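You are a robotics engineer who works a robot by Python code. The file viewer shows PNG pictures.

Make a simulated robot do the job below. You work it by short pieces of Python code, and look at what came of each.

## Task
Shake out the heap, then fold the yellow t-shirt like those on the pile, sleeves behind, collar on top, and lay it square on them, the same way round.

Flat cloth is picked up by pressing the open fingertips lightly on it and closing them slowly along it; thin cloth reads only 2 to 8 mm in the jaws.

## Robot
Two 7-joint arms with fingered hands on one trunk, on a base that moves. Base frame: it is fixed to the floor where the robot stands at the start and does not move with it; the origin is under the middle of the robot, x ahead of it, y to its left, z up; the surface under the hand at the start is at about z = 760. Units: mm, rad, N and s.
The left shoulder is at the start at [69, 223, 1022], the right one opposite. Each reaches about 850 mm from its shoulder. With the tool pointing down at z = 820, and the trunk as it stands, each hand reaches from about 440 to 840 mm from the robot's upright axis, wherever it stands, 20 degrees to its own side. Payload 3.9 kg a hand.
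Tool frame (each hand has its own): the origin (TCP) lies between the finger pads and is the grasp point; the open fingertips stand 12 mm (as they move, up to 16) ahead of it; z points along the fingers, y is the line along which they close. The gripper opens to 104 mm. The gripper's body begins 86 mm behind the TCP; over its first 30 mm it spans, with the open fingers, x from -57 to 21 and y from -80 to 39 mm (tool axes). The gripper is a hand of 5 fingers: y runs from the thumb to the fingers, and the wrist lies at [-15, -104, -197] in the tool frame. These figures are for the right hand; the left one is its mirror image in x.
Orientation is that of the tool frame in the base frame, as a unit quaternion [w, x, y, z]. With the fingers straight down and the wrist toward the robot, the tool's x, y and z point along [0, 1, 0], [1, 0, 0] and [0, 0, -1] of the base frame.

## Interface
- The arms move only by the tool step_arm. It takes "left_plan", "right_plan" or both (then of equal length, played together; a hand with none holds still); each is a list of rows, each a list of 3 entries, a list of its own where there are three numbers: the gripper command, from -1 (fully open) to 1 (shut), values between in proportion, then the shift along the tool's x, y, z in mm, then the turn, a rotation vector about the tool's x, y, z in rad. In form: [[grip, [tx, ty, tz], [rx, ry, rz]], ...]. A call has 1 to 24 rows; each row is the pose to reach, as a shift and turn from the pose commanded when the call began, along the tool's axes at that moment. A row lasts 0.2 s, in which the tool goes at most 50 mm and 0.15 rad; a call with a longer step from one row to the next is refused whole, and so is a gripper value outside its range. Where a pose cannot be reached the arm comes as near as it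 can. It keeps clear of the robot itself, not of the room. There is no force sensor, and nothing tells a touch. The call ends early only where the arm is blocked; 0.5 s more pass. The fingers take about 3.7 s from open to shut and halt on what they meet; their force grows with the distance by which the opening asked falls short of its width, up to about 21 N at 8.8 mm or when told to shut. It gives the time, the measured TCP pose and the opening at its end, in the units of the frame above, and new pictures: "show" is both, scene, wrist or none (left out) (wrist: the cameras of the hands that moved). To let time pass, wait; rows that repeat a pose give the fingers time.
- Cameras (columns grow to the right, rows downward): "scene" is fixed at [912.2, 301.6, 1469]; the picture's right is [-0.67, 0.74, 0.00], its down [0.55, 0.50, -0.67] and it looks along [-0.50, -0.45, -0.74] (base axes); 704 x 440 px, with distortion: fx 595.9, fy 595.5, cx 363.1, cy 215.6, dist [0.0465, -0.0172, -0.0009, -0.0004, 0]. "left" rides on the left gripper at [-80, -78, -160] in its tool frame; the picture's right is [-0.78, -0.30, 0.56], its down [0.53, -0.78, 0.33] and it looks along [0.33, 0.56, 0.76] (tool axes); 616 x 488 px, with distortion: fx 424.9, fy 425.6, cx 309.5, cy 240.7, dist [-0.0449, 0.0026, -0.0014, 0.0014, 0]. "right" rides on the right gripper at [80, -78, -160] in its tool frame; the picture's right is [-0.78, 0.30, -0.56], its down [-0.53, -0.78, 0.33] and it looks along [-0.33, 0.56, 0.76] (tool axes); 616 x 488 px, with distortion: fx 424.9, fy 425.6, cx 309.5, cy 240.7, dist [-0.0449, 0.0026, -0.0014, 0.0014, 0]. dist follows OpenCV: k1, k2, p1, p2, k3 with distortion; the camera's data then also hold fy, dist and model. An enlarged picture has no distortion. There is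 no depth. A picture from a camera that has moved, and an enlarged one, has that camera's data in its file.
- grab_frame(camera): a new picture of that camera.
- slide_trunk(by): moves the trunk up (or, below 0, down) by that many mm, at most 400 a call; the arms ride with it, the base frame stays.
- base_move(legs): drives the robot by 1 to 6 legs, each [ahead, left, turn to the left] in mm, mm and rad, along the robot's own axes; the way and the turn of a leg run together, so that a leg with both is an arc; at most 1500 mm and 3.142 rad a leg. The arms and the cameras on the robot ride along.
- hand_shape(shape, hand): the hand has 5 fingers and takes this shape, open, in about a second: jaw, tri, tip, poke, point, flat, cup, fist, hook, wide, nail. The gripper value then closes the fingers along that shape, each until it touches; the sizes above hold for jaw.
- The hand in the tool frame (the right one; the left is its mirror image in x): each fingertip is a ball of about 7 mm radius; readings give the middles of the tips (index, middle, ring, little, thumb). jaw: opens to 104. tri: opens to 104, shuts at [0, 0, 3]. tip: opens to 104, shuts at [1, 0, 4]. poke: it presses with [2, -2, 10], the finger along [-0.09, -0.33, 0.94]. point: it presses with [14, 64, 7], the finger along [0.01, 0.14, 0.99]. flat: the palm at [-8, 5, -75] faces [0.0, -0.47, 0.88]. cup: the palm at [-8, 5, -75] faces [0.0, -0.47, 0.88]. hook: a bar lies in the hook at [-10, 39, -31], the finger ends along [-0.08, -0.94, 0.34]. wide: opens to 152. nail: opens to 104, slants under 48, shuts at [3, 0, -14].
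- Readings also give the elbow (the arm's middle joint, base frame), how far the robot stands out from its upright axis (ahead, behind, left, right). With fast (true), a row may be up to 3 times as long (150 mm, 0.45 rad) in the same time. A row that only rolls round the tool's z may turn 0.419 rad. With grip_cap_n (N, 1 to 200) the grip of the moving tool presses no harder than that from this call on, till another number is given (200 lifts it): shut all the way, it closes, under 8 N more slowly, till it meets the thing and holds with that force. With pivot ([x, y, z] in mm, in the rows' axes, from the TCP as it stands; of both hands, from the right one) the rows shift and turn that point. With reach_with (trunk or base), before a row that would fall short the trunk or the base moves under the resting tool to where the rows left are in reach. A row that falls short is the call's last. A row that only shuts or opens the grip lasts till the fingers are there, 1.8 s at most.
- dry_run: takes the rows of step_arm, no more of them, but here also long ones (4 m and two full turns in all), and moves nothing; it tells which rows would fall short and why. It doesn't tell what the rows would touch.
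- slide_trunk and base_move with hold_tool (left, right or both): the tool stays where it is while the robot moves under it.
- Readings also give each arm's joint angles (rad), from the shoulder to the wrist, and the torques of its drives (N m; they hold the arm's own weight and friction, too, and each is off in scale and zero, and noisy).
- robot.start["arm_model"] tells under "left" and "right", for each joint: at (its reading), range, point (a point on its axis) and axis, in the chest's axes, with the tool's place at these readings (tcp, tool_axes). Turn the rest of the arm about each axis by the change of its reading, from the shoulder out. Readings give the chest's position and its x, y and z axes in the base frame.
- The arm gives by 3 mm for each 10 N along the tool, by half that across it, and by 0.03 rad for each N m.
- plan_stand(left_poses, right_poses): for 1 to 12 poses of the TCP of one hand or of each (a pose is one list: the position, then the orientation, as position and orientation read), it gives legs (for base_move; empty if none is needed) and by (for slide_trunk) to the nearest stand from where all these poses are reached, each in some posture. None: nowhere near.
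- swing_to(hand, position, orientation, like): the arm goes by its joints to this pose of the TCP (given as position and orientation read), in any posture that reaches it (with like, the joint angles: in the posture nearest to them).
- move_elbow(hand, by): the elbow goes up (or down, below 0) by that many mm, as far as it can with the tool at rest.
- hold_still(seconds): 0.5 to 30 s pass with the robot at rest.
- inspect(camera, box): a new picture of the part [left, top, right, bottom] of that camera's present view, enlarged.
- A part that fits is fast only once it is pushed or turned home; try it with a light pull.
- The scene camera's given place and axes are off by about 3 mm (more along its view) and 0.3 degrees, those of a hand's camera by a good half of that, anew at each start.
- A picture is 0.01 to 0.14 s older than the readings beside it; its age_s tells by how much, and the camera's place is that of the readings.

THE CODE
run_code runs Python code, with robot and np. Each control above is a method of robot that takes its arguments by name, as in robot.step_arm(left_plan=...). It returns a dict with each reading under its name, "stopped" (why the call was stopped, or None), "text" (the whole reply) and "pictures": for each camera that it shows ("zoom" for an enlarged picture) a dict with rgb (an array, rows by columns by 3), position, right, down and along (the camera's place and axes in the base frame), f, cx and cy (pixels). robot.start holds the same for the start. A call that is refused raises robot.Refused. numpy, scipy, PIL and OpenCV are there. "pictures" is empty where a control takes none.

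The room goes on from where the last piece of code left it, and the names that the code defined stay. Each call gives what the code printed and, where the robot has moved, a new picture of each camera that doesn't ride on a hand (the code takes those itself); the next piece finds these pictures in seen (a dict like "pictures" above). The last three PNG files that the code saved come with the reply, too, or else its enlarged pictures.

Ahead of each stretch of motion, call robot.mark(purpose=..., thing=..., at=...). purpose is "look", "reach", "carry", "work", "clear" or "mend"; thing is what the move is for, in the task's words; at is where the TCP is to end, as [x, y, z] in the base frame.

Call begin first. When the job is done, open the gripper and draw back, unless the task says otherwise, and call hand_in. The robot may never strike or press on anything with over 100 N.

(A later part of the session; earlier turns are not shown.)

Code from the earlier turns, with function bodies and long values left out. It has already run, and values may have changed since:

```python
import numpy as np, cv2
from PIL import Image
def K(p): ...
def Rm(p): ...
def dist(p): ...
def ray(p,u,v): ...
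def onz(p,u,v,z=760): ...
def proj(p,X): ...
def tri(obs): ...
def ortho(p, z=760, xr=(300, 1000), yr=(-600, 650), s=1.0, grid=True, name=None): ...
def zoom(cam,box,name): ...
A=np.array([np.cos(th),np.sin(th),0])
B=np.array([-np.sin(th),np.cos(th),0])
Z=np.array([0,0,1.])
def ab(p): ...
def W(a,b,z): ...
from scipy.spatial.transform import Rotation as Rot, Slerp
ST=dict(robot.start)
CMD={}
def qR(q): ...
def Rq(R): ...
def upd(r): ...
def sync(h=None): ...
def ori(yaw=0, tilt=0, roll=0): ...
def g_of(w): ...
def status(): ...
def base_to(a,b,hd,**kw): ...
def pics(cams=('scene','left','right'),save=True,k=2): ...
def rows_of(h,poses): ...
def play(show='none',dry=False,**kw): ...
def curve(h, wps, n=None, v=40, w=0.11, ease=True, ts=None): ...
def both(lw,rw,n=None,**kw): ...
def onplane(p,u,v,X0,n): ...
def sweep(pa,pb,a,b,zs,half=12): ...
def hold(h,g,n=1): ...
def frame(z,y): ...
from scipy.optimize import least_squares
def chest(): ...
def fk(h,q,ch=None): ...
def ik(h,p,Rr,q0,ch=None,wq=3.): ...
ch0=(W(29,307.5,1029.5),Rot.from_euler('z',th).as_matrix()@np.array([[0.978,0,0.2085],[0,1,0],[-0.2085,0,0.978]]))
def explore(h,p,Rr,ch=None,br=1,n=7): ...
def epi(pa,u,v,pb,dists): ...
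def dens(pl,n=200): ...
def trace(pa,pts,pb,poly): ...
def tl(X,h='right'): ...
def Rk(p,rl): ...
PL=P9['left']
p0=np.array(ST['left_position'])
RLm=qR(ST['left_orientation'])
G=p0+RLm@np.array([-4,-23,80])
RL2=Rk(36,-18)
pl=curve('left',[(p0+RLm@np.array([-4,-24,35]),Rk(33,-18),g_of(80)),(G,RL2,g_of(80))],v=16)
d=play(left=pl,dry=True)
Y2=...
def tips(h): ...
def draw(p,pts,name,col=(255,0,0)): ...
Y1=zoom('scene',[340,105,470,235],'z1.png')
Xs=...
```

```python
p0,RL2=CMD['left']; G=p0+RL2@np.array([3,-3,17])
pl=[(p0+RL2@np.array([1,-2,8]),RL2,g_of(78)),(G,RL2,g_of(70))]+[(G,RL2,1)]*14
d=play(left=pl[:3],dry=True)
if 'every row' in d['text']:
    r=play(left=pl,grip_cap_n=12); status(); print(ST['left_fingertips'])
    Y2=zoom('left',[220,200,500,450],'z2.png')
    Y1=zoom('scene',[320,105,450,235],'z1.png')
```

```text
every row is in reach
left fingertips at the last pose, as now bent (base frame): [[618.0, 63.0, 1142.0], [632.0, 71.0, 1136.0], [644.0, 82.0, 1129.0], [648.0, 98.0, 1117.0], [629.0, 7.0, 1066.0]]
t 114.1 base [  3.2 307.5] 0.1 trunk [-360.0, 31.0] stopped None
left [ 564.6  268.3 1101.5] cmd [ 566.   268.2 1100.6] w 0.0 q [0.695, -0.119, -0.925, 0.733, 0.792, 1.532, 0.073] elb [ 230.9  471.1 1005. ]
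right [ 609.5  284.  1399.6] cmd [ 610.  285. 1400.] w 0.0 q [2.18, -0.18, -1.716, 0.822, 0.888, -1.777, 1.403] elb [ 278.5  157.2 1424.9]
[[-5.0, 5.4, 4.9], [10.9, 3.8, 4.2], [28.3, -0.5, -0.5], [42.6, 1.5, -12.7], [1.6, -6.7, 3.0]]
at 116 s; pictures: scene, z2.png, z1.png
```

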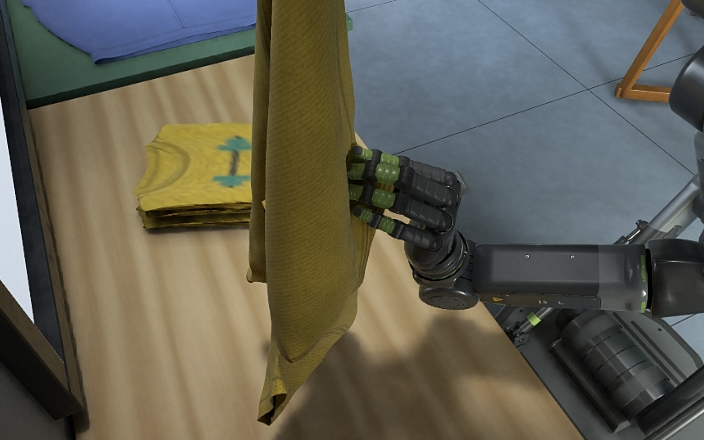

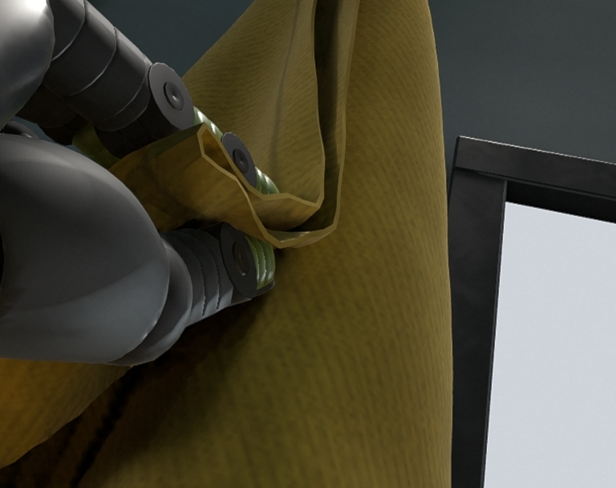

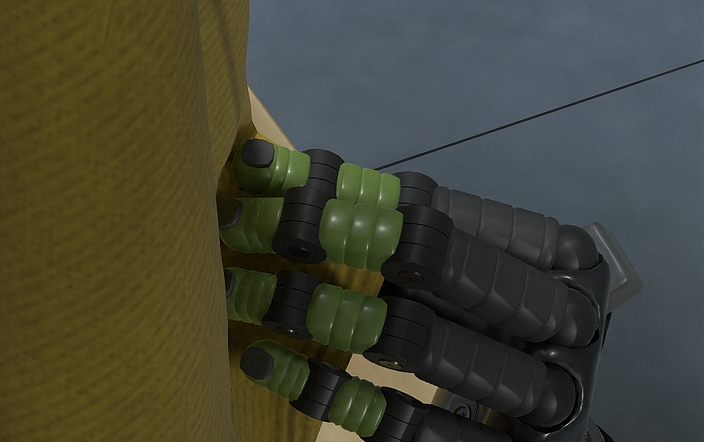

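```python
def slp(Ra,Rb,t): return Slerp([0,1],Rot.from_matrix(np.array([Ra,Rb])))(t).as_matrix()
RLh=ori(-15,28,-40); RRh=ori(15,28,30); RLa=CMD['left'][1]; RRa=CMD['right'][1]
lw=[(W(530,330,1110),slp(RLa,RLh,0.3),1),(W(545,420,1180),slp(RLa,RLh,0.67),1),(W(570,450,1300),RLh,1)]
rw=[(W(600,255,1383),slp(RRa,RRh,0.3),1),(W(582,195,1350),slp(RRa,RRh,0.67),1),(W(570,157,1300),RRh,1)]
pl=both(lw,rw,n=24,ts=[1,2,3])
print([round(np.linalg.norm(a[0]-b[0])) for a,b in zip(pl['left'],pl['right'])])
d=play(dry=True,**pl)
if 'every row' in d['text']:
    robot.mark(purpose='work',thing='yellow t-shirt: spread it by its hem corners to shake it out',at=W(570,450,1300).round().tolist())
    r=play(**pl); status(); print(ST['left_fingertips'],ST['right_fingertips'])
    P10=pics(('left','right'),k=1.5)
```

```text
[303, 302, 300, 299, 297, 295, 294, 292, 291, 289, 286, 285, 284, 285, 285, 283, 282, 282, 282, 283, 285, 287, 290, 293]
left hand would fall short: row 21, 22, 23, 24 (row 21: joint 3, 5 at its end (1 is at the shoulder); short by 9.0 mm and 0.035 rad; another posture of the arm reaches the last pose; with reach_with the robot looks for a place from which the rows are in reach)
left fingertips at the last pose, as now bent (base frame): [[697.0, 197.0, 1304.0], [705.0, 208.0, 1293.0], [709.0, 223.0, 1283.0], [717.0, 240.0, 1282.0], [690.0, 205.0, 1295.0]]
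right fingertips at the last pose, as now bent (base frame): [[592.0, -61.0, 1301.0], [593.0, -78.0, 1290.0], [584.0, -90.0, 1286.0], [578.0, -110.0, 1288.0], [588.0, -69.0, 1297.0]]
at 116 s; pictures: scene
```

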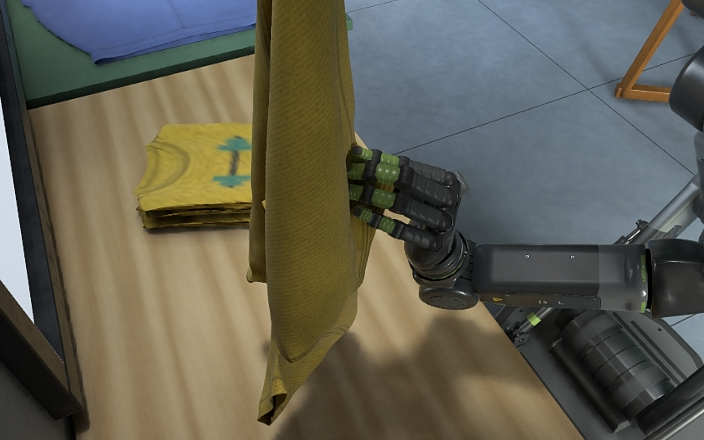

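```python
qs=np.array(ST['left_joint angles'])
qe,e=ik('left',W(570,450,1300),RLh,[1.3,0.7,-1.0,1.7,0.9,-0.8,1.0]); print(qe.round(2),e)
n=24; L_=[]; R_=[]
off0=CMD['left'][0]-fk('left',qs)[0]
for i in range(1,n+1):
    t=i/n; t=0.6*t+0.4*(3*t*t-2*t**3)
    p,Rr,_=fk('left',qs+(qe-qs)*t); p=p+off0*(1-t)
    L_.append((p,Rr,1.))
print([ab(x[0]).round().tolist() for x in L_[::2]])
```

```text
[ 1.4   0.87 -0.86  1.78  1.2  -0.96  1.07] 0.02202904147142181
[[579.0, 271.0, 1109.0], [608.0, 277.0, 1129.0], [636.0, 285.0, 1154.0], [661.0, 295.0, 1181.0], [678.0, 306.0, 1210.0], [685.0, 318.0, 1238.0], [682.0, 333.0, 1261.0], [671.0, 350.0, 1280.0], [652.0, 370.0, 1292.0], [629.0, 393.0, 1298.0], [604.0, 417.0, 1301.0], [580.0, 440.0, 1301.0]]
at 116 s; pictures: none, as the robot has not moved
```

```python
def wristpath(h,poses,qs,qe):
    out=[];n=len(poses); p0,R0_,_=fk(h,qs); off=CMD[h][0]-p0
    for i,(p,_,g) in enumerate(poses):
        t=(i+1)/n; t=0.6*t+0.4*(3*t*t-2*t**3); q=qs+(qe-qs)*t
        s=least_squares(lambda x:np.r_[fk(h,np.r_[x,q[4:]])[0]+off*(1-t)-p,5*(x-q[:4])],q[:4])
        out.append((p,fk(h,np.r_[s.x,q[4:]])[1],g))
    return out
pl['left']=wristpath('left',pl['left'],qs,qe)
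Rs=[CMD['left'][1]]+[x[1] for x in pl['left']]
print([round(Rot.from_matrix(a.T@b).magnitude(),2) for a,b in zip(Rs[:-1],Rs[1:])])
print([ab(x[1][:,1])[:3].tolist() for x in pl['left'][::4]])
d=play(dry=True,**pl)
```

```text
[0.07, 0.08, 0.08, 0.09, 0.09, 0.1, 0.11, 0.11, 0.11, 0.11, 0.11, 0.1, 0.09, 0.09, 0.08, 0.07, 0.07, 0.07, 0.06, 0.06, 0.06, 0.05, 0.05, 0.05]
[[-0.2, 0.6, 0.8], [0.1, 0.6, 0.8], [0.4, 0.3, 0.9], [0.6, -0.0, 0.8], [0.8, -0.1, 0.7], [0.9, -0.0, 0.5]]
every row is in reach
left fingertips at the last pose, as now bent (base frame): [[697.0, 197.0, 1304.0], [705.0, 208.0, 1293.0], [709.0, 223.0, 1283.0], [717.0, 240.0, 1282.0], [690.0, 205.0, 1295.0]]
right fingertips at the last pose, as now bent (base frame): [[592.0, -61.0, 1301.0], [593.0, -78.0, 1290.0], [584.0, -90.0, 1286.0], [578.0, -110.0, 1288.0], [588.0, -69.0, 1297.0]]
at 116 s; pictures: scene
```

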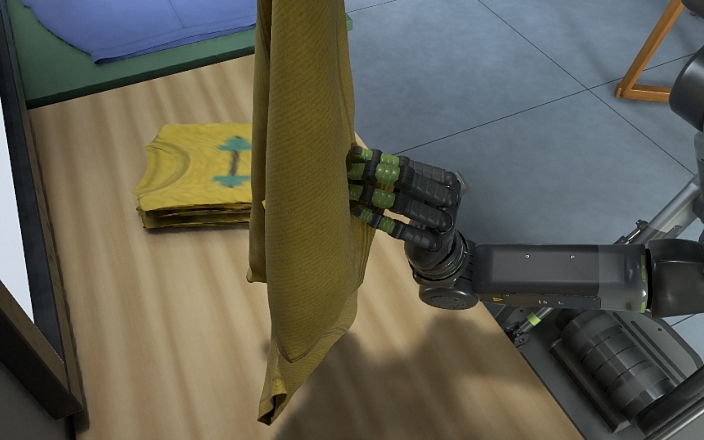

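```python
robot.mark(purpose='work',thing='yellow t-shirt: spread it by its hem corners to shake it out',at=W(570,450,1300).round().tolist())
r=play(**pl); status(); print(ST['left_fingertips'],ST['right_fingertips'])
P10=pics(('left','right'),k=1.5)
```

```text
t 121.8 base [  3.2 307.5] 0.1 trunk [-360.0, 31.0] stopped None
left [ 569.1  450.9 1300.4] cmd [ 570.  450. 1300.] w 0.0 q [1.293, 0.803, -0.686, 1.787, 1.154, -1.077, 1.025] elb [ 248.1  752.9 1196. ]
right [ 569.9  156.  1299.8] cmd [ 570.  157. 1300.] w 0.0 q [1.812, 0.944, -1.386, 1.789, 1.269, -0.808, 1.103] elb [ 215.5 -174.2 1299. ]
[[-7.6, 4.3, 4.6], [10.9, 3.8, 4.2], [28.3, -0.5, -0.5], [42.6, 1.5, -12.7], [1.6, -6.4, 4.0]] [[7.5, 1.6, 3.0], [-13.1, 5.6, 5.5], [-27.0, -1.2, 0.2], [-43.3, 1.4, -11.9], [-3.4, 2.0, 1.7]]
at 124 s; pictures: scene, left.png, right.png
```

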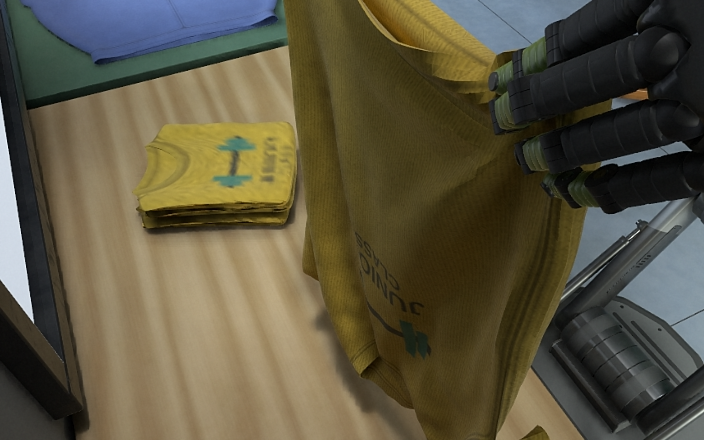

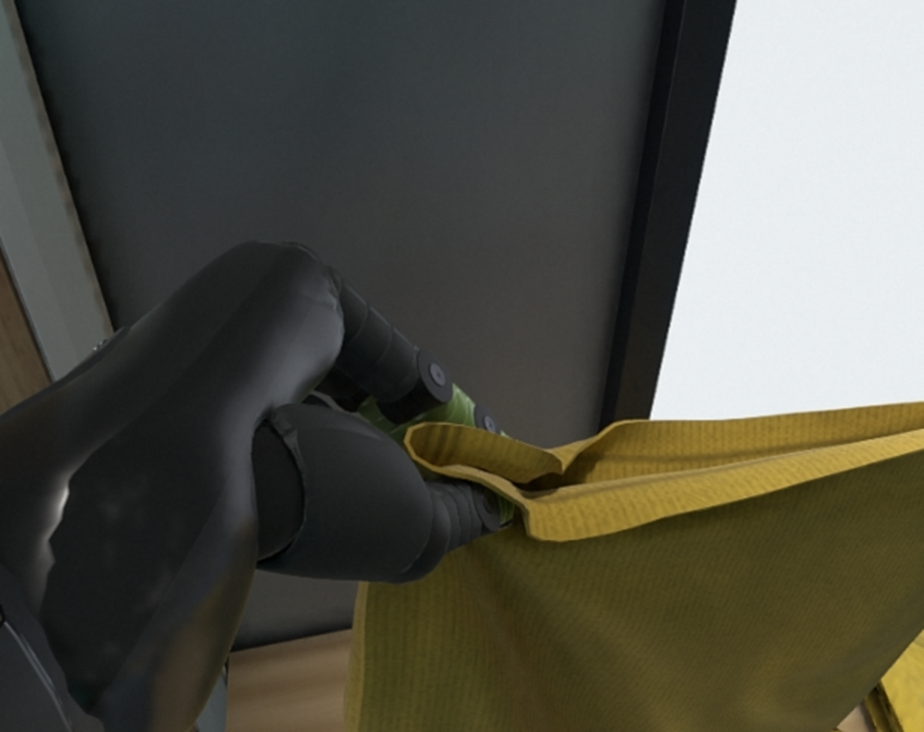

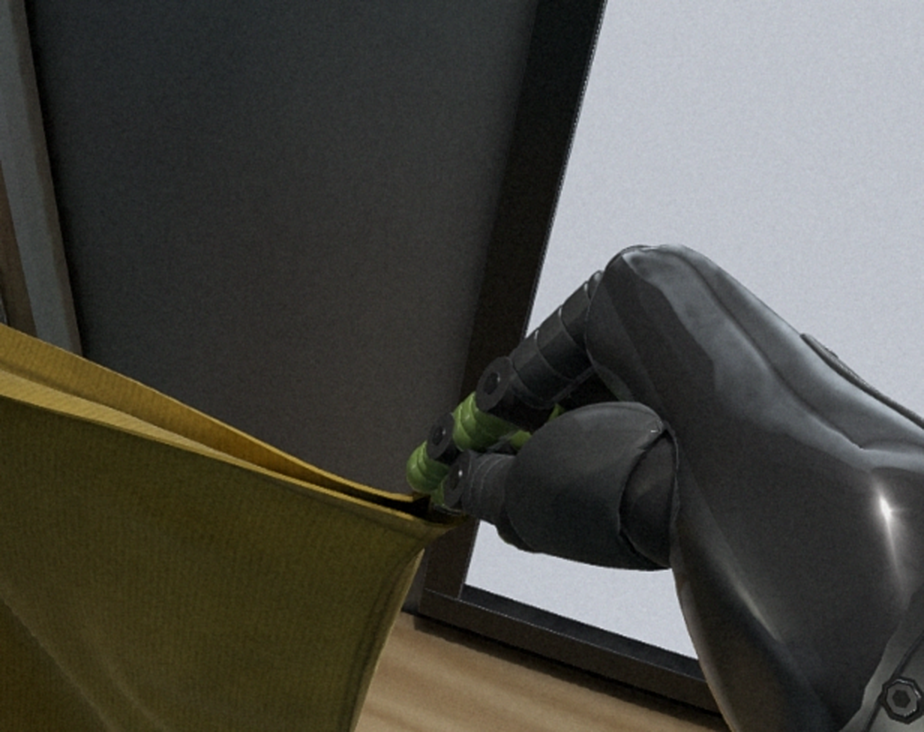

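```python
robot.mark(purpose='work',thing='yellow t-shirt: shake it out',at=W(570,446,1300).round().tolist())
seq=[(0,40),(15,90),(-10,-15),(15,90),(-10,-15),(15,90),(-5,0),(0,0),(0,0)]
pl=dict(left=[(W(570+da,446,1300+dz),RLh,1) for da,dz in seq],right=[(W(570+da,160,1300+dz),RRh,1) for da,dz in seq])
d=play(dry=True,**pl)
if 'every row' in d['text']:
    r=play(fast=True,**pl); status(); print(ST['left_fingertips'],ST['right_fingertips'])
    P10=pics(('left','right'),k=1.5)
```

```text
every row is in reach
left fingertips at the last pose, as now bent (base frame): [[695.0, 193.0, 1303.0], [703.0, 205.0, 1293.0], [707.0, 219.0, 1283.0], [716.0, 237.0, 1282.0], [689.0, 202.0, 1295.0]]
right fingertips at the last pose, as now bent (base frame): [[592.0, -57.0, 1300.0], [594.0, -75.0, 1291.0], [585.0, -87.0, 1286.0], [579.0, -107.0, 1288.0], [590.0, -67.0, 1297.0]]
t 126.2 base [  3.2 307.5] 0.1 trunk [-360.0, 31.0] stopped None
left [ 569.1  446.5 1300.4] cmd [ 570.  446. 1300.] w 0.0 q [1.293, 0.792, -0.688, 1.791, 1.143, -1.08, 1.035] elb [ 250.1  750.5 1195. ]
right [ 570.3  159.7 1299.1] cmd [ 570.  160. 1300.] w 0.0 q [1.817, 0.937, -1.396, 1.791, 1.26, -0.805, 1.117] elb [ 217.  -172.5 1300. ]
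[[-7.6, 4.3, 4.6], [10.9, 3.8, 4.2], [28.3, -0.5, -0.5], [42.6, 1.5, -12.7], [1.6, -6.4, 4.0]] [[7.5, 1.6, 3.0], [-13.1, 5.6, 5.5], [-27.0, -1.2, 0.2], [-43.3, 1.4, -11.9], [-3.4, 2.0, 1.7]]
at 128 s; pictures: scene, left.png, right.png
```

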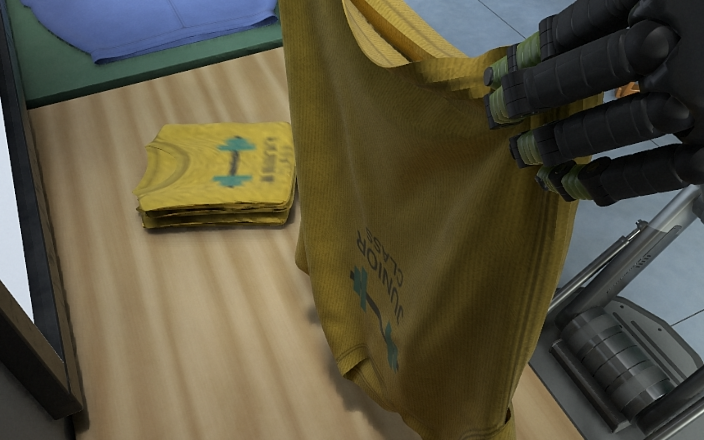

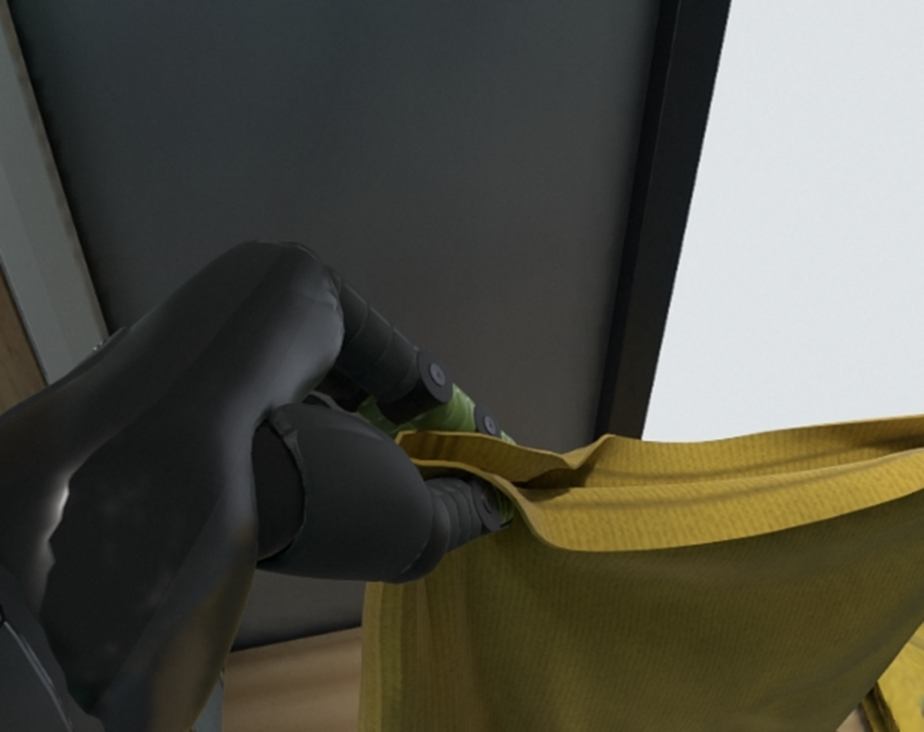

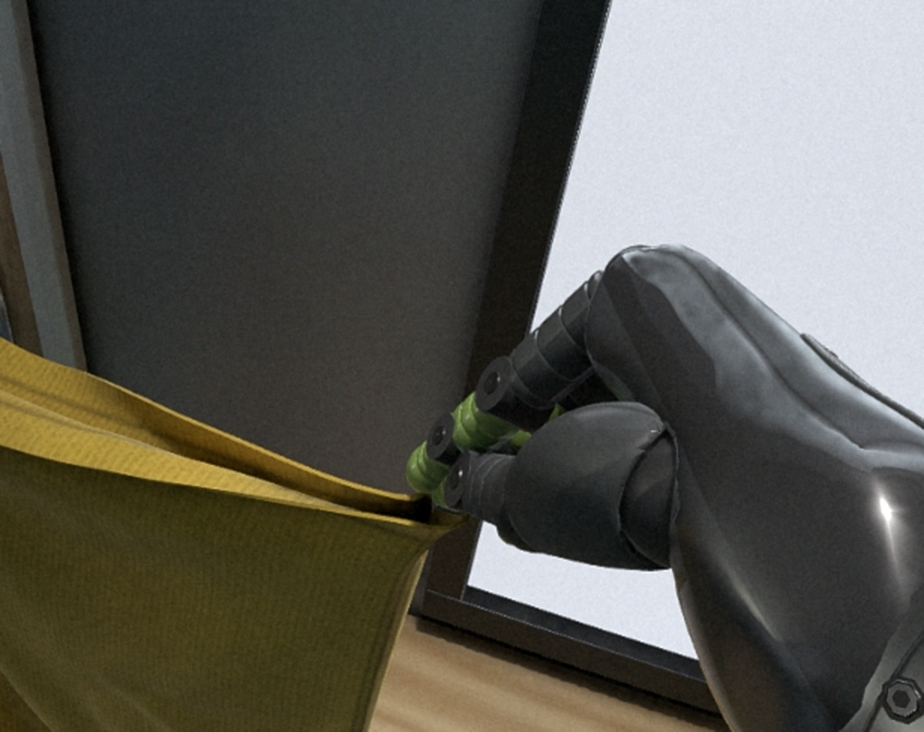

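```python
SS=pics(('scene',),k=2)['scene']
for z in (800,820,840,860,880): print(z,ab(onz(SS,345,377,z)),ab(onz(SS,297,265,z)))
print(explore('left',W(780,446,790),ori(-10,5,-45),ch0,-1))
print(explore('left',W(570,446,880),ori(-15,20,-40),ch0,-1))
```

```text
800 [603.7 304.3 800. ] [592.7 120.  800. ]
820 [607.6 313.7 820. ] [596.9 135.  820. ]
840 [611.5 323.2 840. ] [601.1 149.9 840. ]
860 [615.4 332.6 860. ] [605.3 164.9 860. ]
880 [619.3 342.1 880. ] [609.6 179.8 880. ]
[(0.1, [1.6, 0.19, -1.56, 0.14, 2.57, -0.9, -0.36], [386.0, 572.0, 965.0]), (0.1, [1.58, 0.18, -1.23, 0.14, 2.23, -0.91, -0.34], [386.0, 572.0, 964.0])]
[(0.53, [1.94, 1.08, -1.9, 1.98, 0.85, -0.32, 1.58], [235.0, 810.0, 1044.0]), (0.53, [1.67, 1.1, -1.56, 1.98, 0.98, -0.43, 1.35], [231.0, 813.0, 1005.0])]
at 129 s; pictures: scene.png
```

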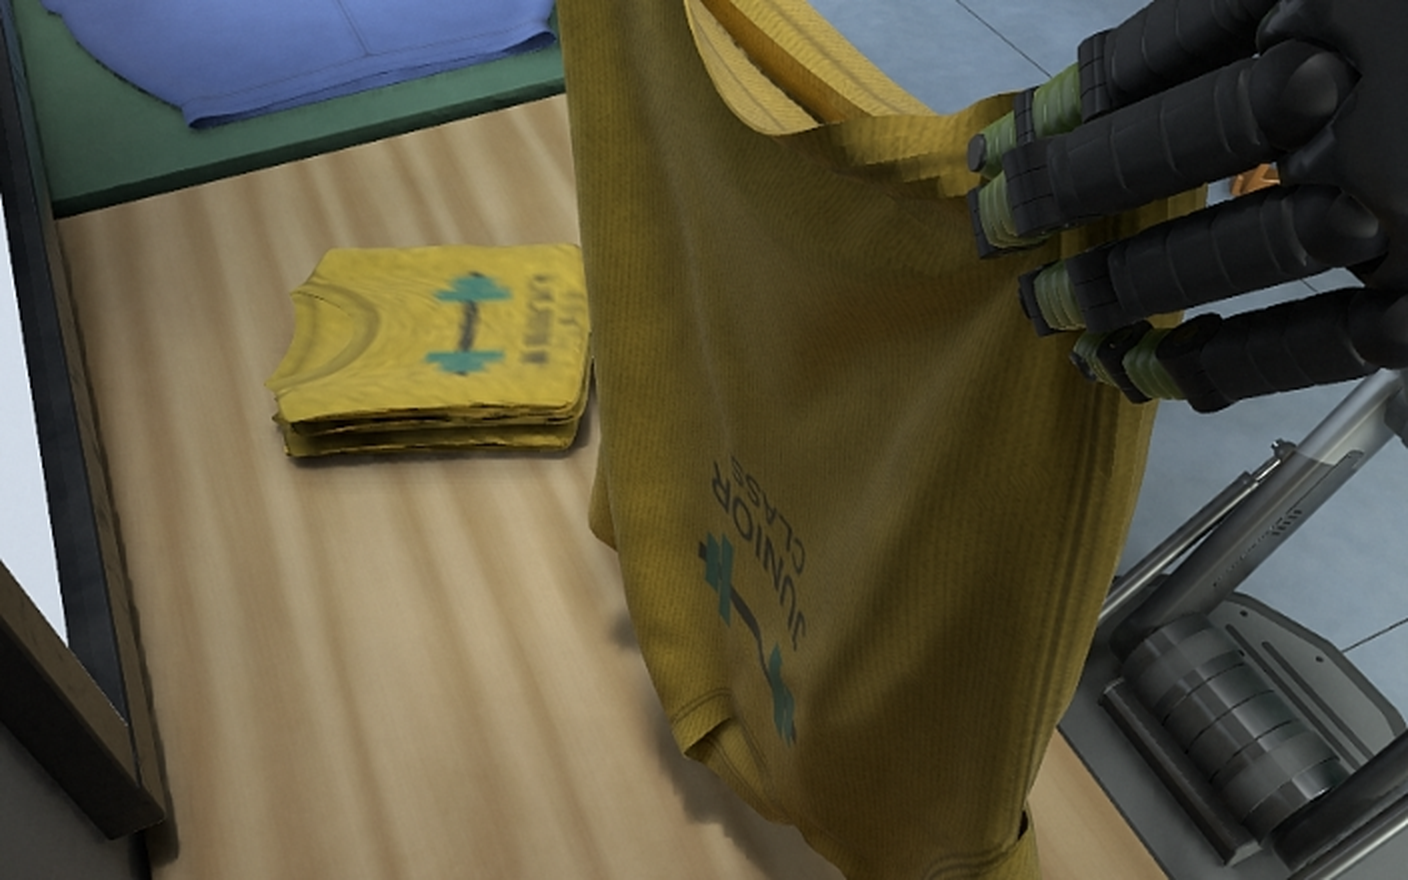

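```python
print('orange frame',ab(onz(SS,640,97,0)))
robot.mark(purpose='carry',thing='yellow t-shirt: bring it before the table edge to lay it out',at=W(300,450,1090).round().tolist())
RLh=ori(-15,22,-42); RRh=ori(15,22,35)
pl=both([(W(470,450,1305),RLh,1)],[(W(470,158,1305),RRh,1)],n=7)
d=play(dry=True,**pl)
if 'every row' in d['text']:
    r=play(**pl)
    r=base_to(-170,307,0); status()
```

```text
orange frame [-1126.7  -660.4     0. ]
every row is in reach
left fingertips at the last pose, as now bent (base frame): [[603.0, 234.0, 1309.0], [611.0, 245.0, 1297.0], [616.0, 260.0, 1288.0], [625.0, 276.0, 1286.0], [597.0, 243.0, 1301.0]]
right fingertips at the last pose, as now bent (base frame): [[498.0, -22.0, 1306.0], [500.0, -39.0, 1294.0], [491.0, -51.0, 1289.0], [487.0, -71.0, 1290.0], [496.0, -31.0, 1302.0]]
t 133.1 base [-166.6  301.1] -0.3 trunk [-359.0, 32.0] stopped None
left [ 296.4  451.1 1306.1] cmd [ 296.4  451.1 1306.1] w 0.0 q [1.274, 0.967, -0.599, 2.054, 1.34, -1.182, 1.166] elb [  35.2  789.1 1203. ]
right [ 296.8  157.9 1304.5] cmd [ 296.8  157.9 1304.5] w 0.0 q [1.878, 1.119, -1.339, 2.053, 1.452, -0.906, 1.194] elb [  -5.6 -205.9 1297.1]
at 134 s; pictures: scene
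```

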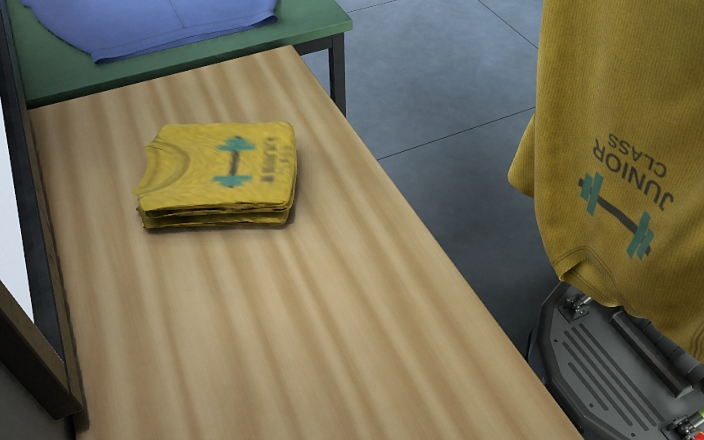

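```python
S11=seen['scene']; Sv=dict(S11); Sv['position']=S11['position']+W(274,0,-5)
for o in ([(SS,345,377),(Sv,560,278)],[(SS,399,412),(Sv,622,308)],[(SS,356,267),(Sv,600,173)]):
    X,e=tri(o); print(ab(X),e)
r=robot.slide_trunk(by=-240); upd(r); sync(); status(); print(ST['chest position'],ST['chest axes'])
```

```text
[623.8 352.4 903.3] [np.float64(0.5560669044544025), np.float64(0.5560669044543876)]
[593.8 414.9 910.8] [np.float64(1.9202456217070305), np.float64(1.920245621706954)]
[ 597.3  328.  1041.3] [np.float64(1.8061610796211849), np.float64(1.8061610796211196)]
t 140.3 base [-166.4  301.1] -0.3 trunk [-119.0, 272.0] stopped None
left [ 296.1  451.1 1067.3] cmd [ 296.1  451.1 1067.3] w 0.0 q [1.475, 0.948, -0.34, 2.246, 1.391, -1.407, 1.299] elb [107.8 788.1 934. ]
right [ 295.9  158.4 1065.7] cmd [ 295.9  158.4 1065.7] w 0.0 q [1.676, 1.033, -0.581, 2.238, 1.422, -1.333, 1.265] elb [  91.7 -195.9  974. ]
[0.3, 326.8, 995.2] [[0.8949, -0.3623, -0.2604], [0.3752, 0.9269, -0.0001], [0.2414, -0.0977, 0.9655]]
at 141 s; pictures: scene
```

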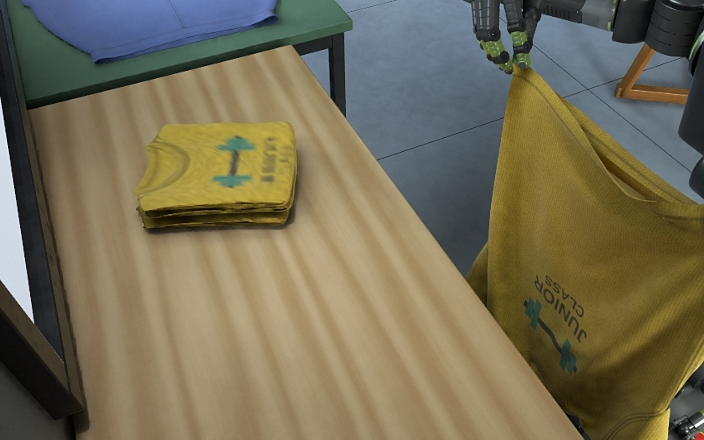

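```python
robot.mark(purpose='work',thing='yellow t-shirt: draw it flat onto the table, face down',at=W(780,451,790).round().tolist())
RLh=ori(-15,12,-42); RRh=ori(15,12,35)
pl=both([(W(400,451,950),RLh,1),(W(500,451,860),RLh,1)],[(W(400,156,950),RRh,1),(W(500,156,860),RRh,1)],v=30)
d=play(dry=True,**pl)
if 'every row' in d['text']:
    r=play(**pl); status()
```

```text
every row is in reach
left fingertips at the last pose, as now bent (base frame): [[632.0, 221.0, 861.0], [642.0, 232.0, 850.0], [646.0, 247.0, 840.0], [657.0, 263.0, 839.0], [627.0, 232.0, 854.0]]
right fingertips at the last pose, as now bent (base frame): [[526.0, -36.0, 860.0], [528.0, -53.0, 848.0], [519.0, -66.0, 843.0], [517.0, -86.0, 844.0], [524.0, -46.0, 856.0]]
t 144.3 base [-166.4  301.2] -0.3 trunk [-119.0, 272.0] stopped None
left [501.6 450.2 858.9] cmd [500. 451. 860.] w 0.0 q [1.213, 0.651, -0.557, 1.529, 1.306, -1.056, 0.552] elb [144.2 716.5 842. ]
right [501.9 154.5 858.9] cmd [500. 156. 860.] w 0.0 q [1.368, 0.75, -0.819, 1.557, 1.316, -0.962, 0.614] elb [ 144.  -132.9  884. ]
at 145 s; pictures: scene
```

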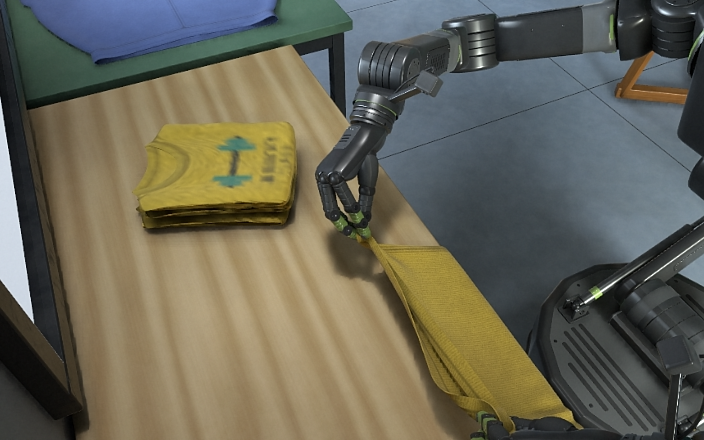

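```python
r=base_to(35,301,0); status()
P12=pics(('left','right'),k=1.5)
```

```text
t 148.3 base [ 33.1 306.2] 0.1 trunk [-118.0, 273.0] stopped None
left [699.4 453.8 858.9] cmd [699.4 453.8 858.9] w 0.0 q [1.211, 0.653, -0.555, 1.527, 1.311, -1.054, 0.539] elb [340.8 717.9 842. ]
right [701.7 158.3 859.1] cmd [701.7 158.3 859.1] w 0.0 q [1.368, 0.75, -0.819, 1.559, 1.312, -0.962, 0.618] elb [ 346.  -131.4  884. ]
at 150 s; pictures: scene, left.png, right.png
```

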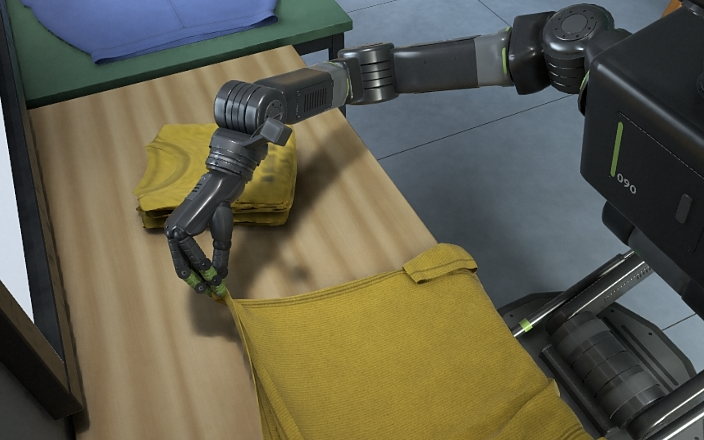

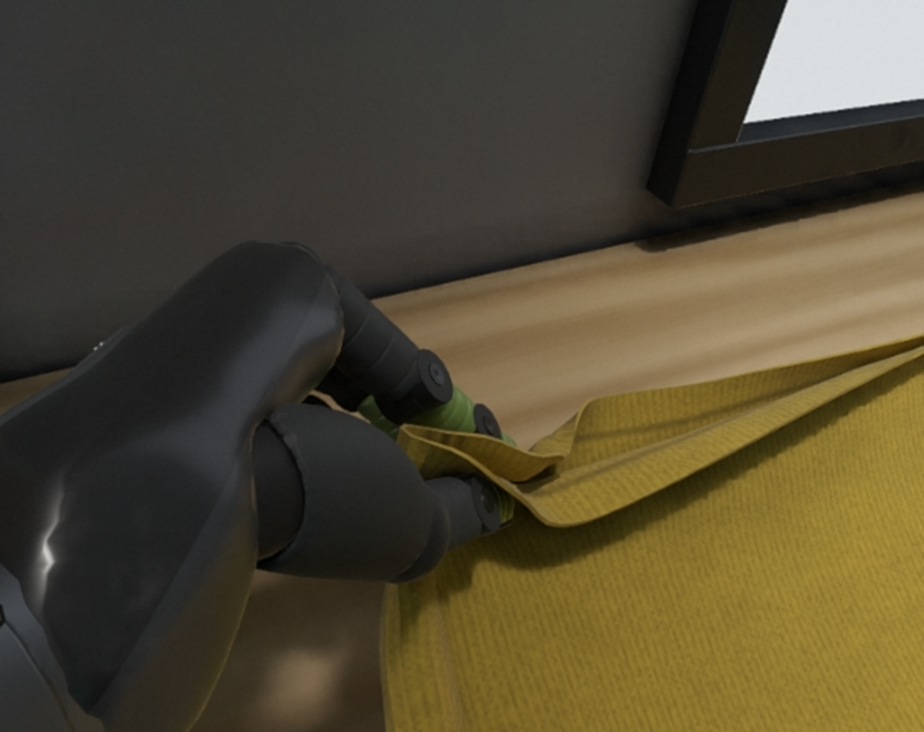

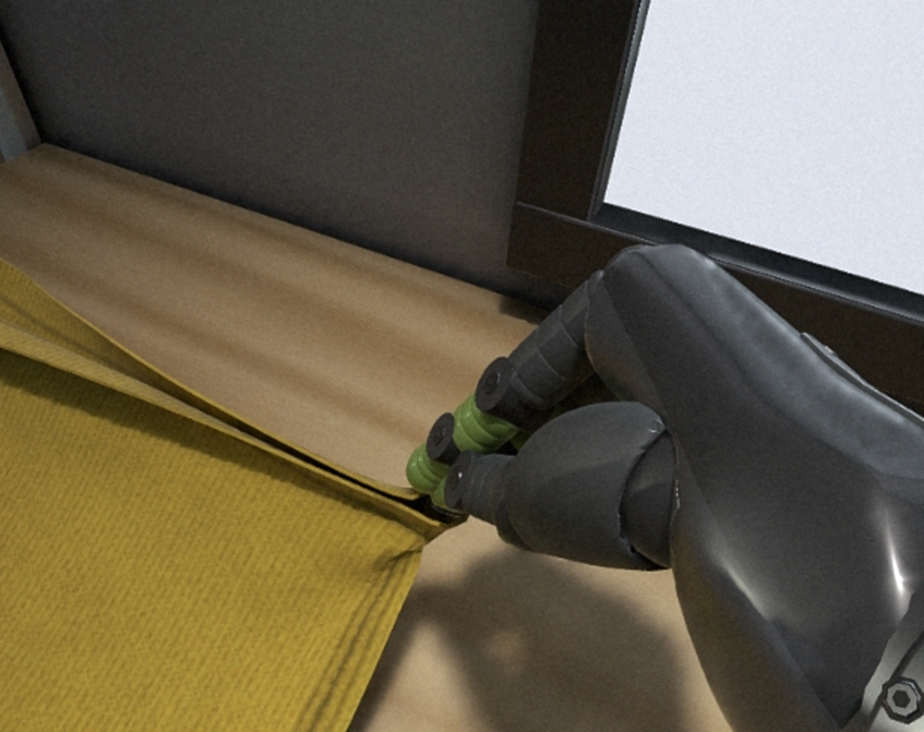

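```python
RLh=ori(-15,5,-42); RRh=ori(15,5,35)
pl=both([(W(775,454,815),RLh,1)],[(W(780,157,815),RRh,1)],v=20)
d=play(dry=True,**pl)
if 'every row' in d['text']:
    r=play(**pl); status()
    S12=pics(('scene',),k=2)['scene']
    ortho(S12,z=765,xr=(250,900),yr=(-250,450),s=1.5,name='o1.png')
```

```text
every row is in reach
left fingertips at the last pose, as now bent (base frame): [[887.0, 122.0, 816.0], [897.0, 133.0, 805.0], [901.0, 148.0, 796.0], [914.0, 163.0, 795.0], [882.0, 134.0, 811.0]]
right fingertips at the last pose, as now bent (base frame): [[785.0, -138.0, 816.0], [787.0, -154.0, 803.0], [779.0, -168.0, 800.0], [779.0, -188.0, 800.0], [784.0, -147.0, 812.0]]
t 151.3 base [ 33.1 306.2] 0.1 trunk [-118.0, 273.0] stopped None
left [775.7 453.6 814.7] cmd [775. 454. 815.] w 0.0 q [1.41, 0.419, -0.595, 0.911, 1.417, -1.127, 0.136] elb [398.1 650.4 874. ]
right [780.8 157.  814.7] cmd [780. 157. 815.] w 0.0 q [1.492, 0.478, -0.826, 0.953, 1.464, -1.042, 0.187] elb [401.9 -56.1 897. ]
at 152 s; pictures: scene, scene.png, o1.png
```

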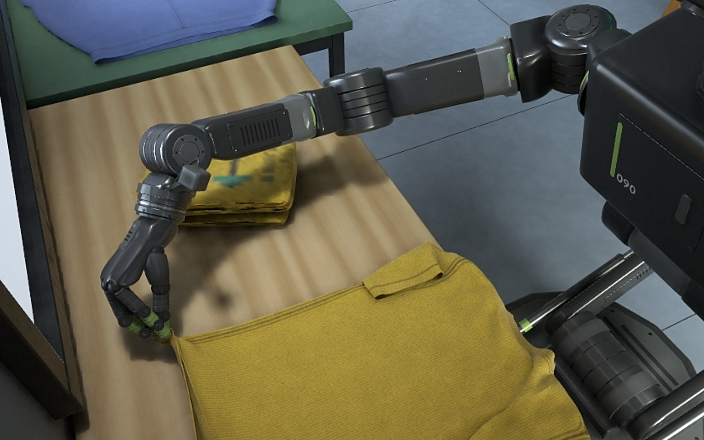

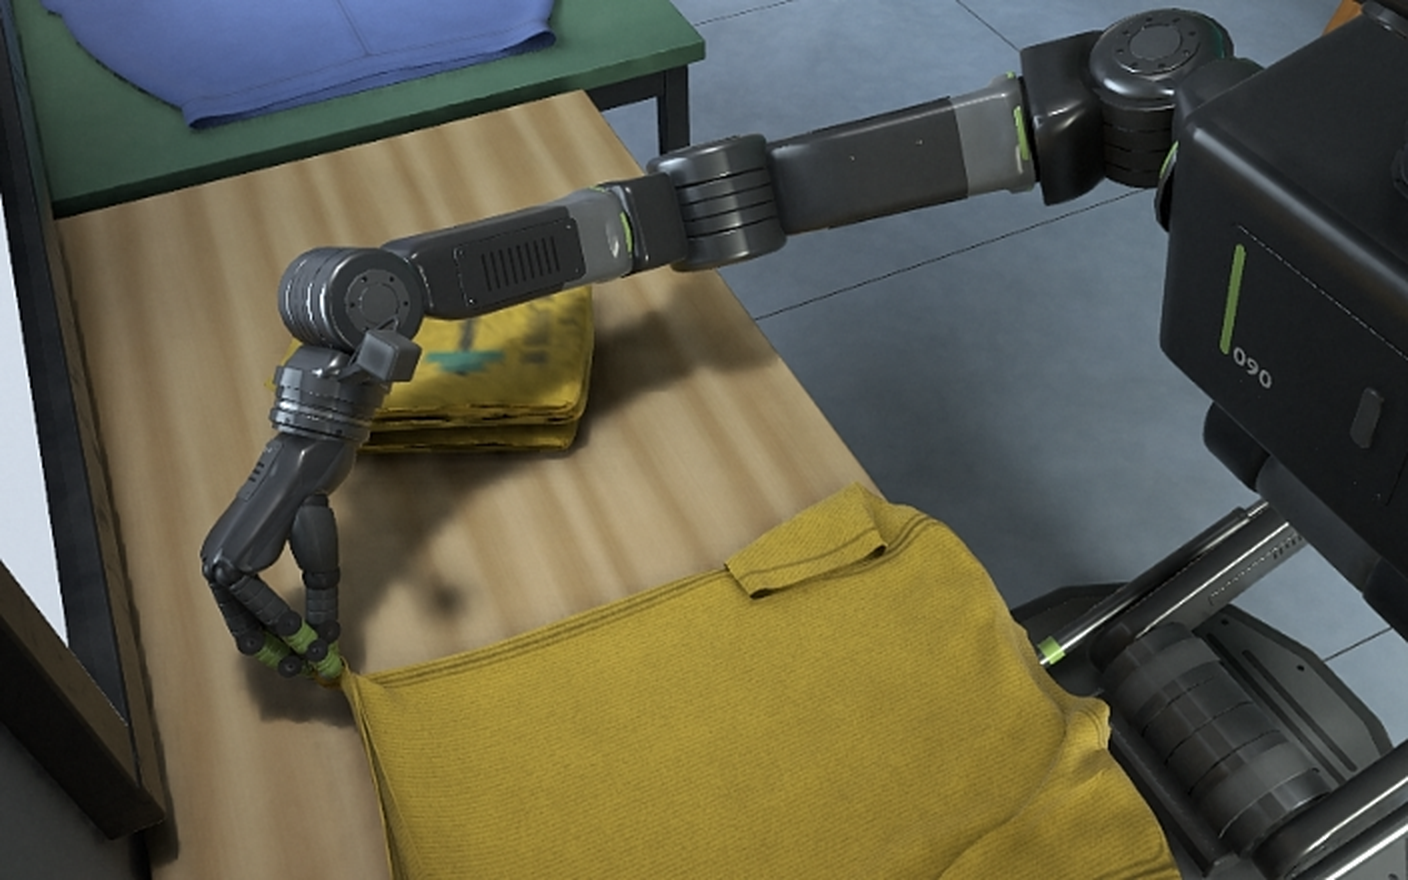

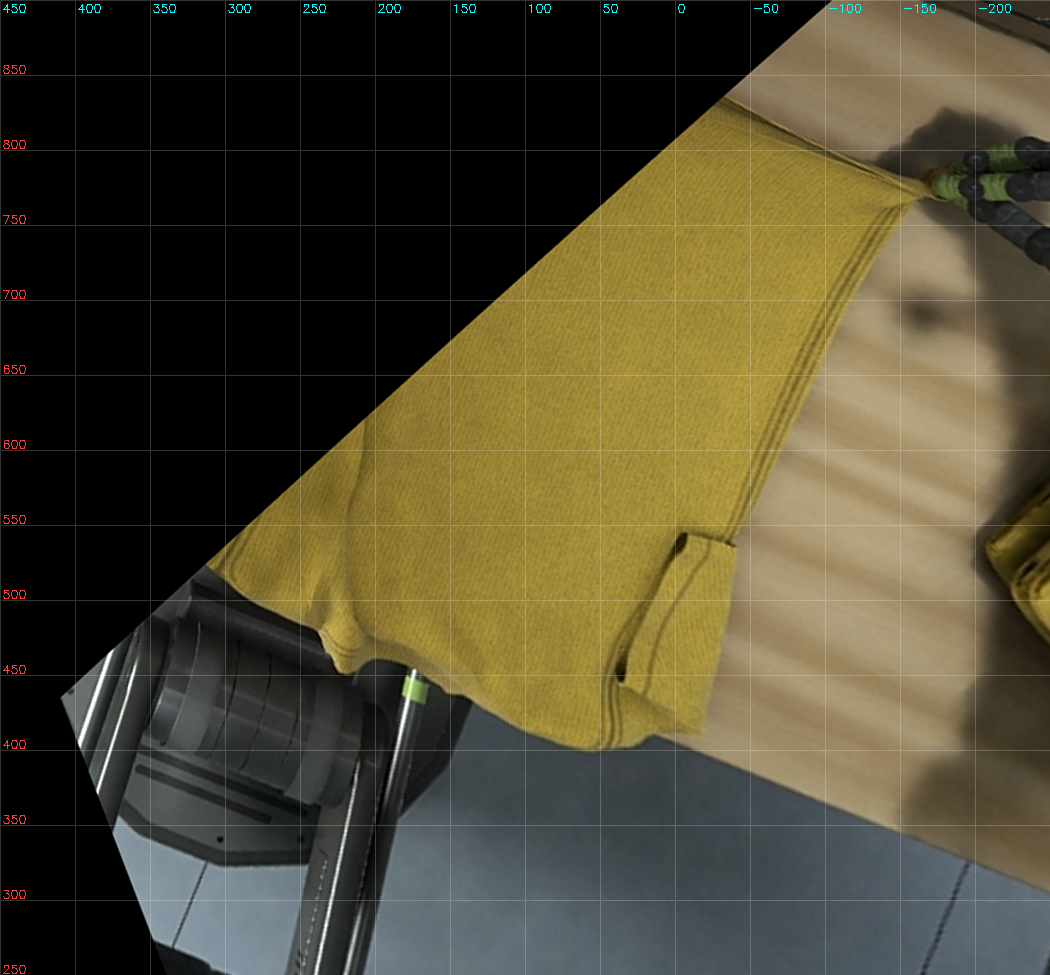

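```python
def oab(p,z=763,ar=(300,900),br=(0,650),s=1.5,name=None,grid=True):
    xs=np.arange(ar[1],ar[0],-1/s); ys=np.arange(br[1],br[0],-1/s); Y,X=np.meshgrid(ys,xs)
    Pw=X.ravel()[:,None]*A+Y.ravel()[:,None]*B+z*Z
    uv=proj(p,Pw).reshape(*X.shape,2).astype(np.float32)
    im=cv2.remap(p['rgb'],uv[...,0],uv[...,1],cv2.INTER_CUBIC)
    if grid:
        ov=im.copy()
        for x in range(int(np.ceil(ar[0]/50))*50,int(ar[1])+1,50): r=int((ar[1]-x)*s); cv2.line(ov,(0,r),(im.shape[1],r),(255,255,255),1)
        for y in range(int(np.ceil(br[0]/50))*50,int(br[1])+1,50): c=int((br[1]-y)*s); cv2.line(ov,(c,0),(c,im.shape[0]),(255,255,255),1)
        im=cv2.addWeighted(im,0.8,ov,0.2,0)
        for x in range(int(np.ceil(ar[0]/50))*50,int(ar[1])+1,50): cv2.putText(im,str(x),(2,int((ar[1]-x)*s)-2),0,0.45,(255,60,60),1)
        for y in range(int(np.ceil(br[0]/50))*50,int(br[1])+1,50): cv2.putText(im,str(y),(int((br[1]-y)*s)+2,12),0,0.45,(0,255,255),1)
    if name: Image.fromarray(im).save(name)
    return im
oab(S12,name='o1.png')
Y1=zoom('scene',[350,220,610,440],'z1.png')
P12=pics(('left',),k=1.5)
```

```text
at 152 s; pictures: o1.png, z1.png, left.png
```

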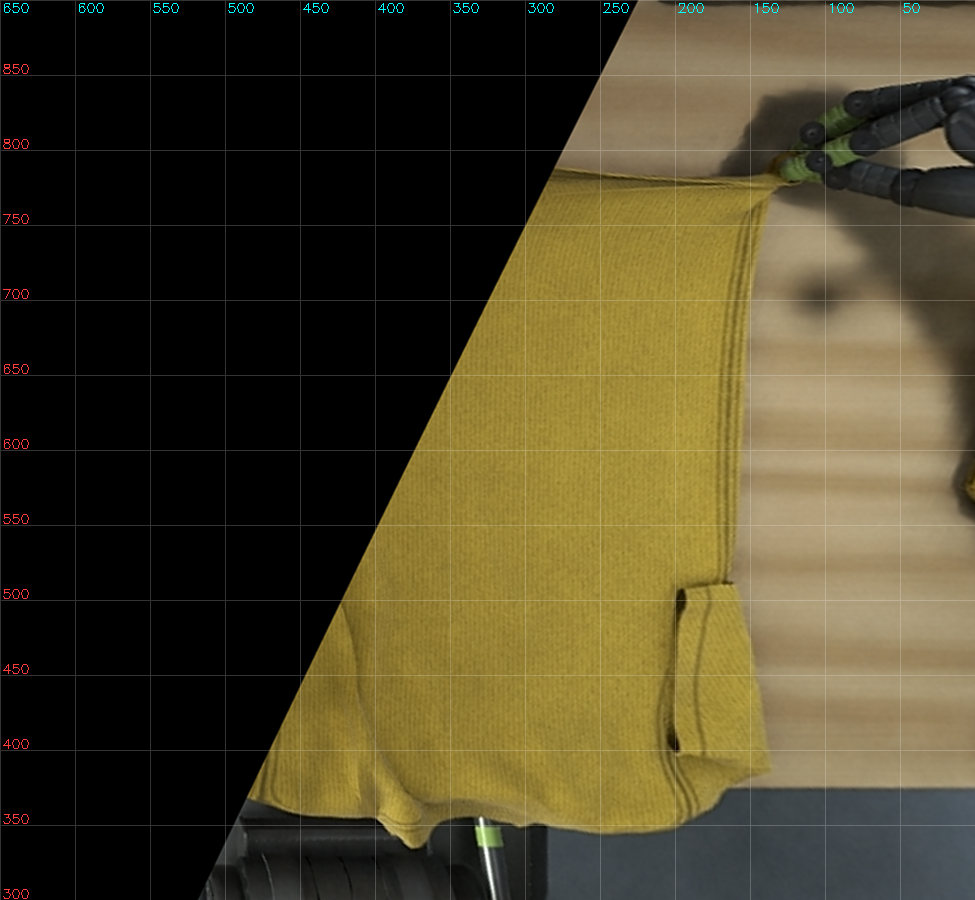

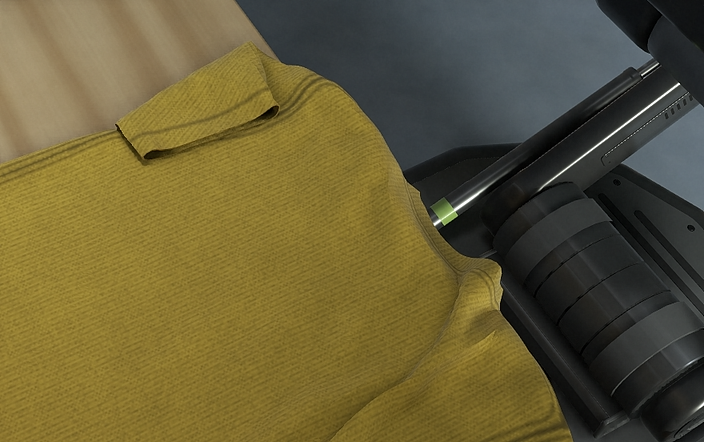

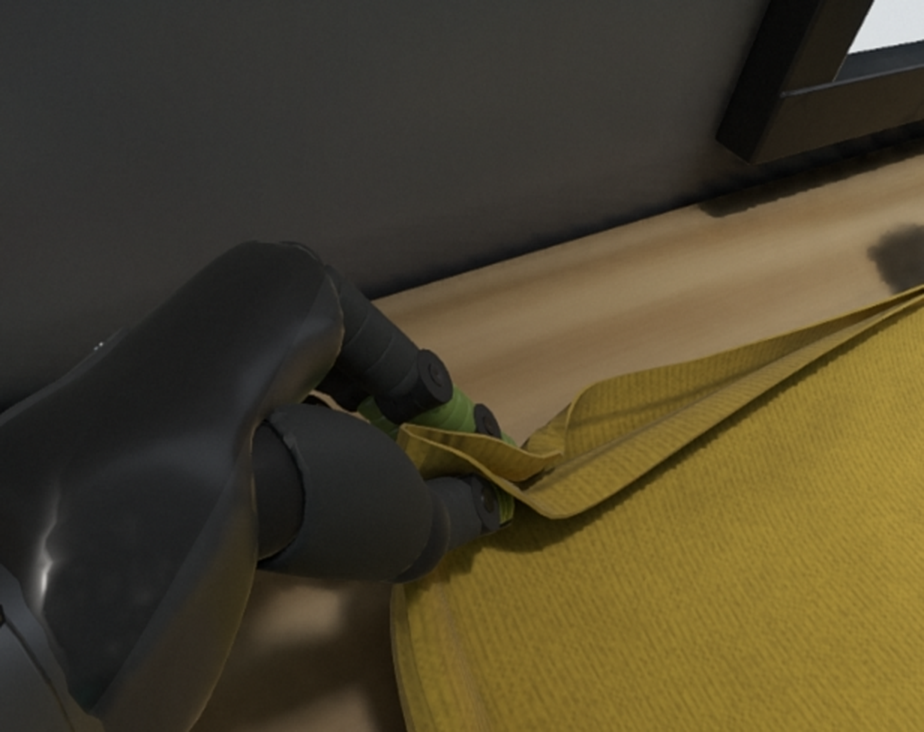

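```python
RLh=ori(-15,-8,-42); RRh=ori(15,0,35)
pl=both([(W(788,458,797),RLh,1)],[(W(790,157,800),RRh,1)],n=4)
pl['left']+=[(W(790,458,797),RLh,g_of(55))]*8; pl['right']+=[pl['right'][-1]]*8
d=play(dry=True,**pl)
if 'every row' in d['text']:
    robot.mark(purpose='clear',thing='left hem corner of the yellow t-shirt: lay it down and let go',at=W(790,458,797).round().tolist())
    r=play(**pl); status()
    P12=pics(('left',),k=1.5)
```

```text
left hand would fall short: row 4, 5, 6, 7, 8, 9, 10, 11, 12 (row 4: the arm is stretched; short by 6.0 mm and 0.052 rad; the last pose is in reach with the trunk moved by -50.0 mm; with reach_with the robot looks for a place from which the rows are in reach)
left fingertips at the last pose, as now bent (base frame): [[902.0, 121.0, 798.0], [911.0, 131.0, 786.0], [917.0, 146.0, 778.0], [931.0, 159.0, 777.0], [898.0, 133.0, 794.0]]
right fingertips at the last pose, as now bent (base frame): [[794.0, -142.0, 801.0], [797.0, -157.0, 788.0], [788.0, -171.0, 785.0], [789.0, -192.0, 785.0], [793.0, -152.0, 796.0]]
at 152 s; pictures: scene
```

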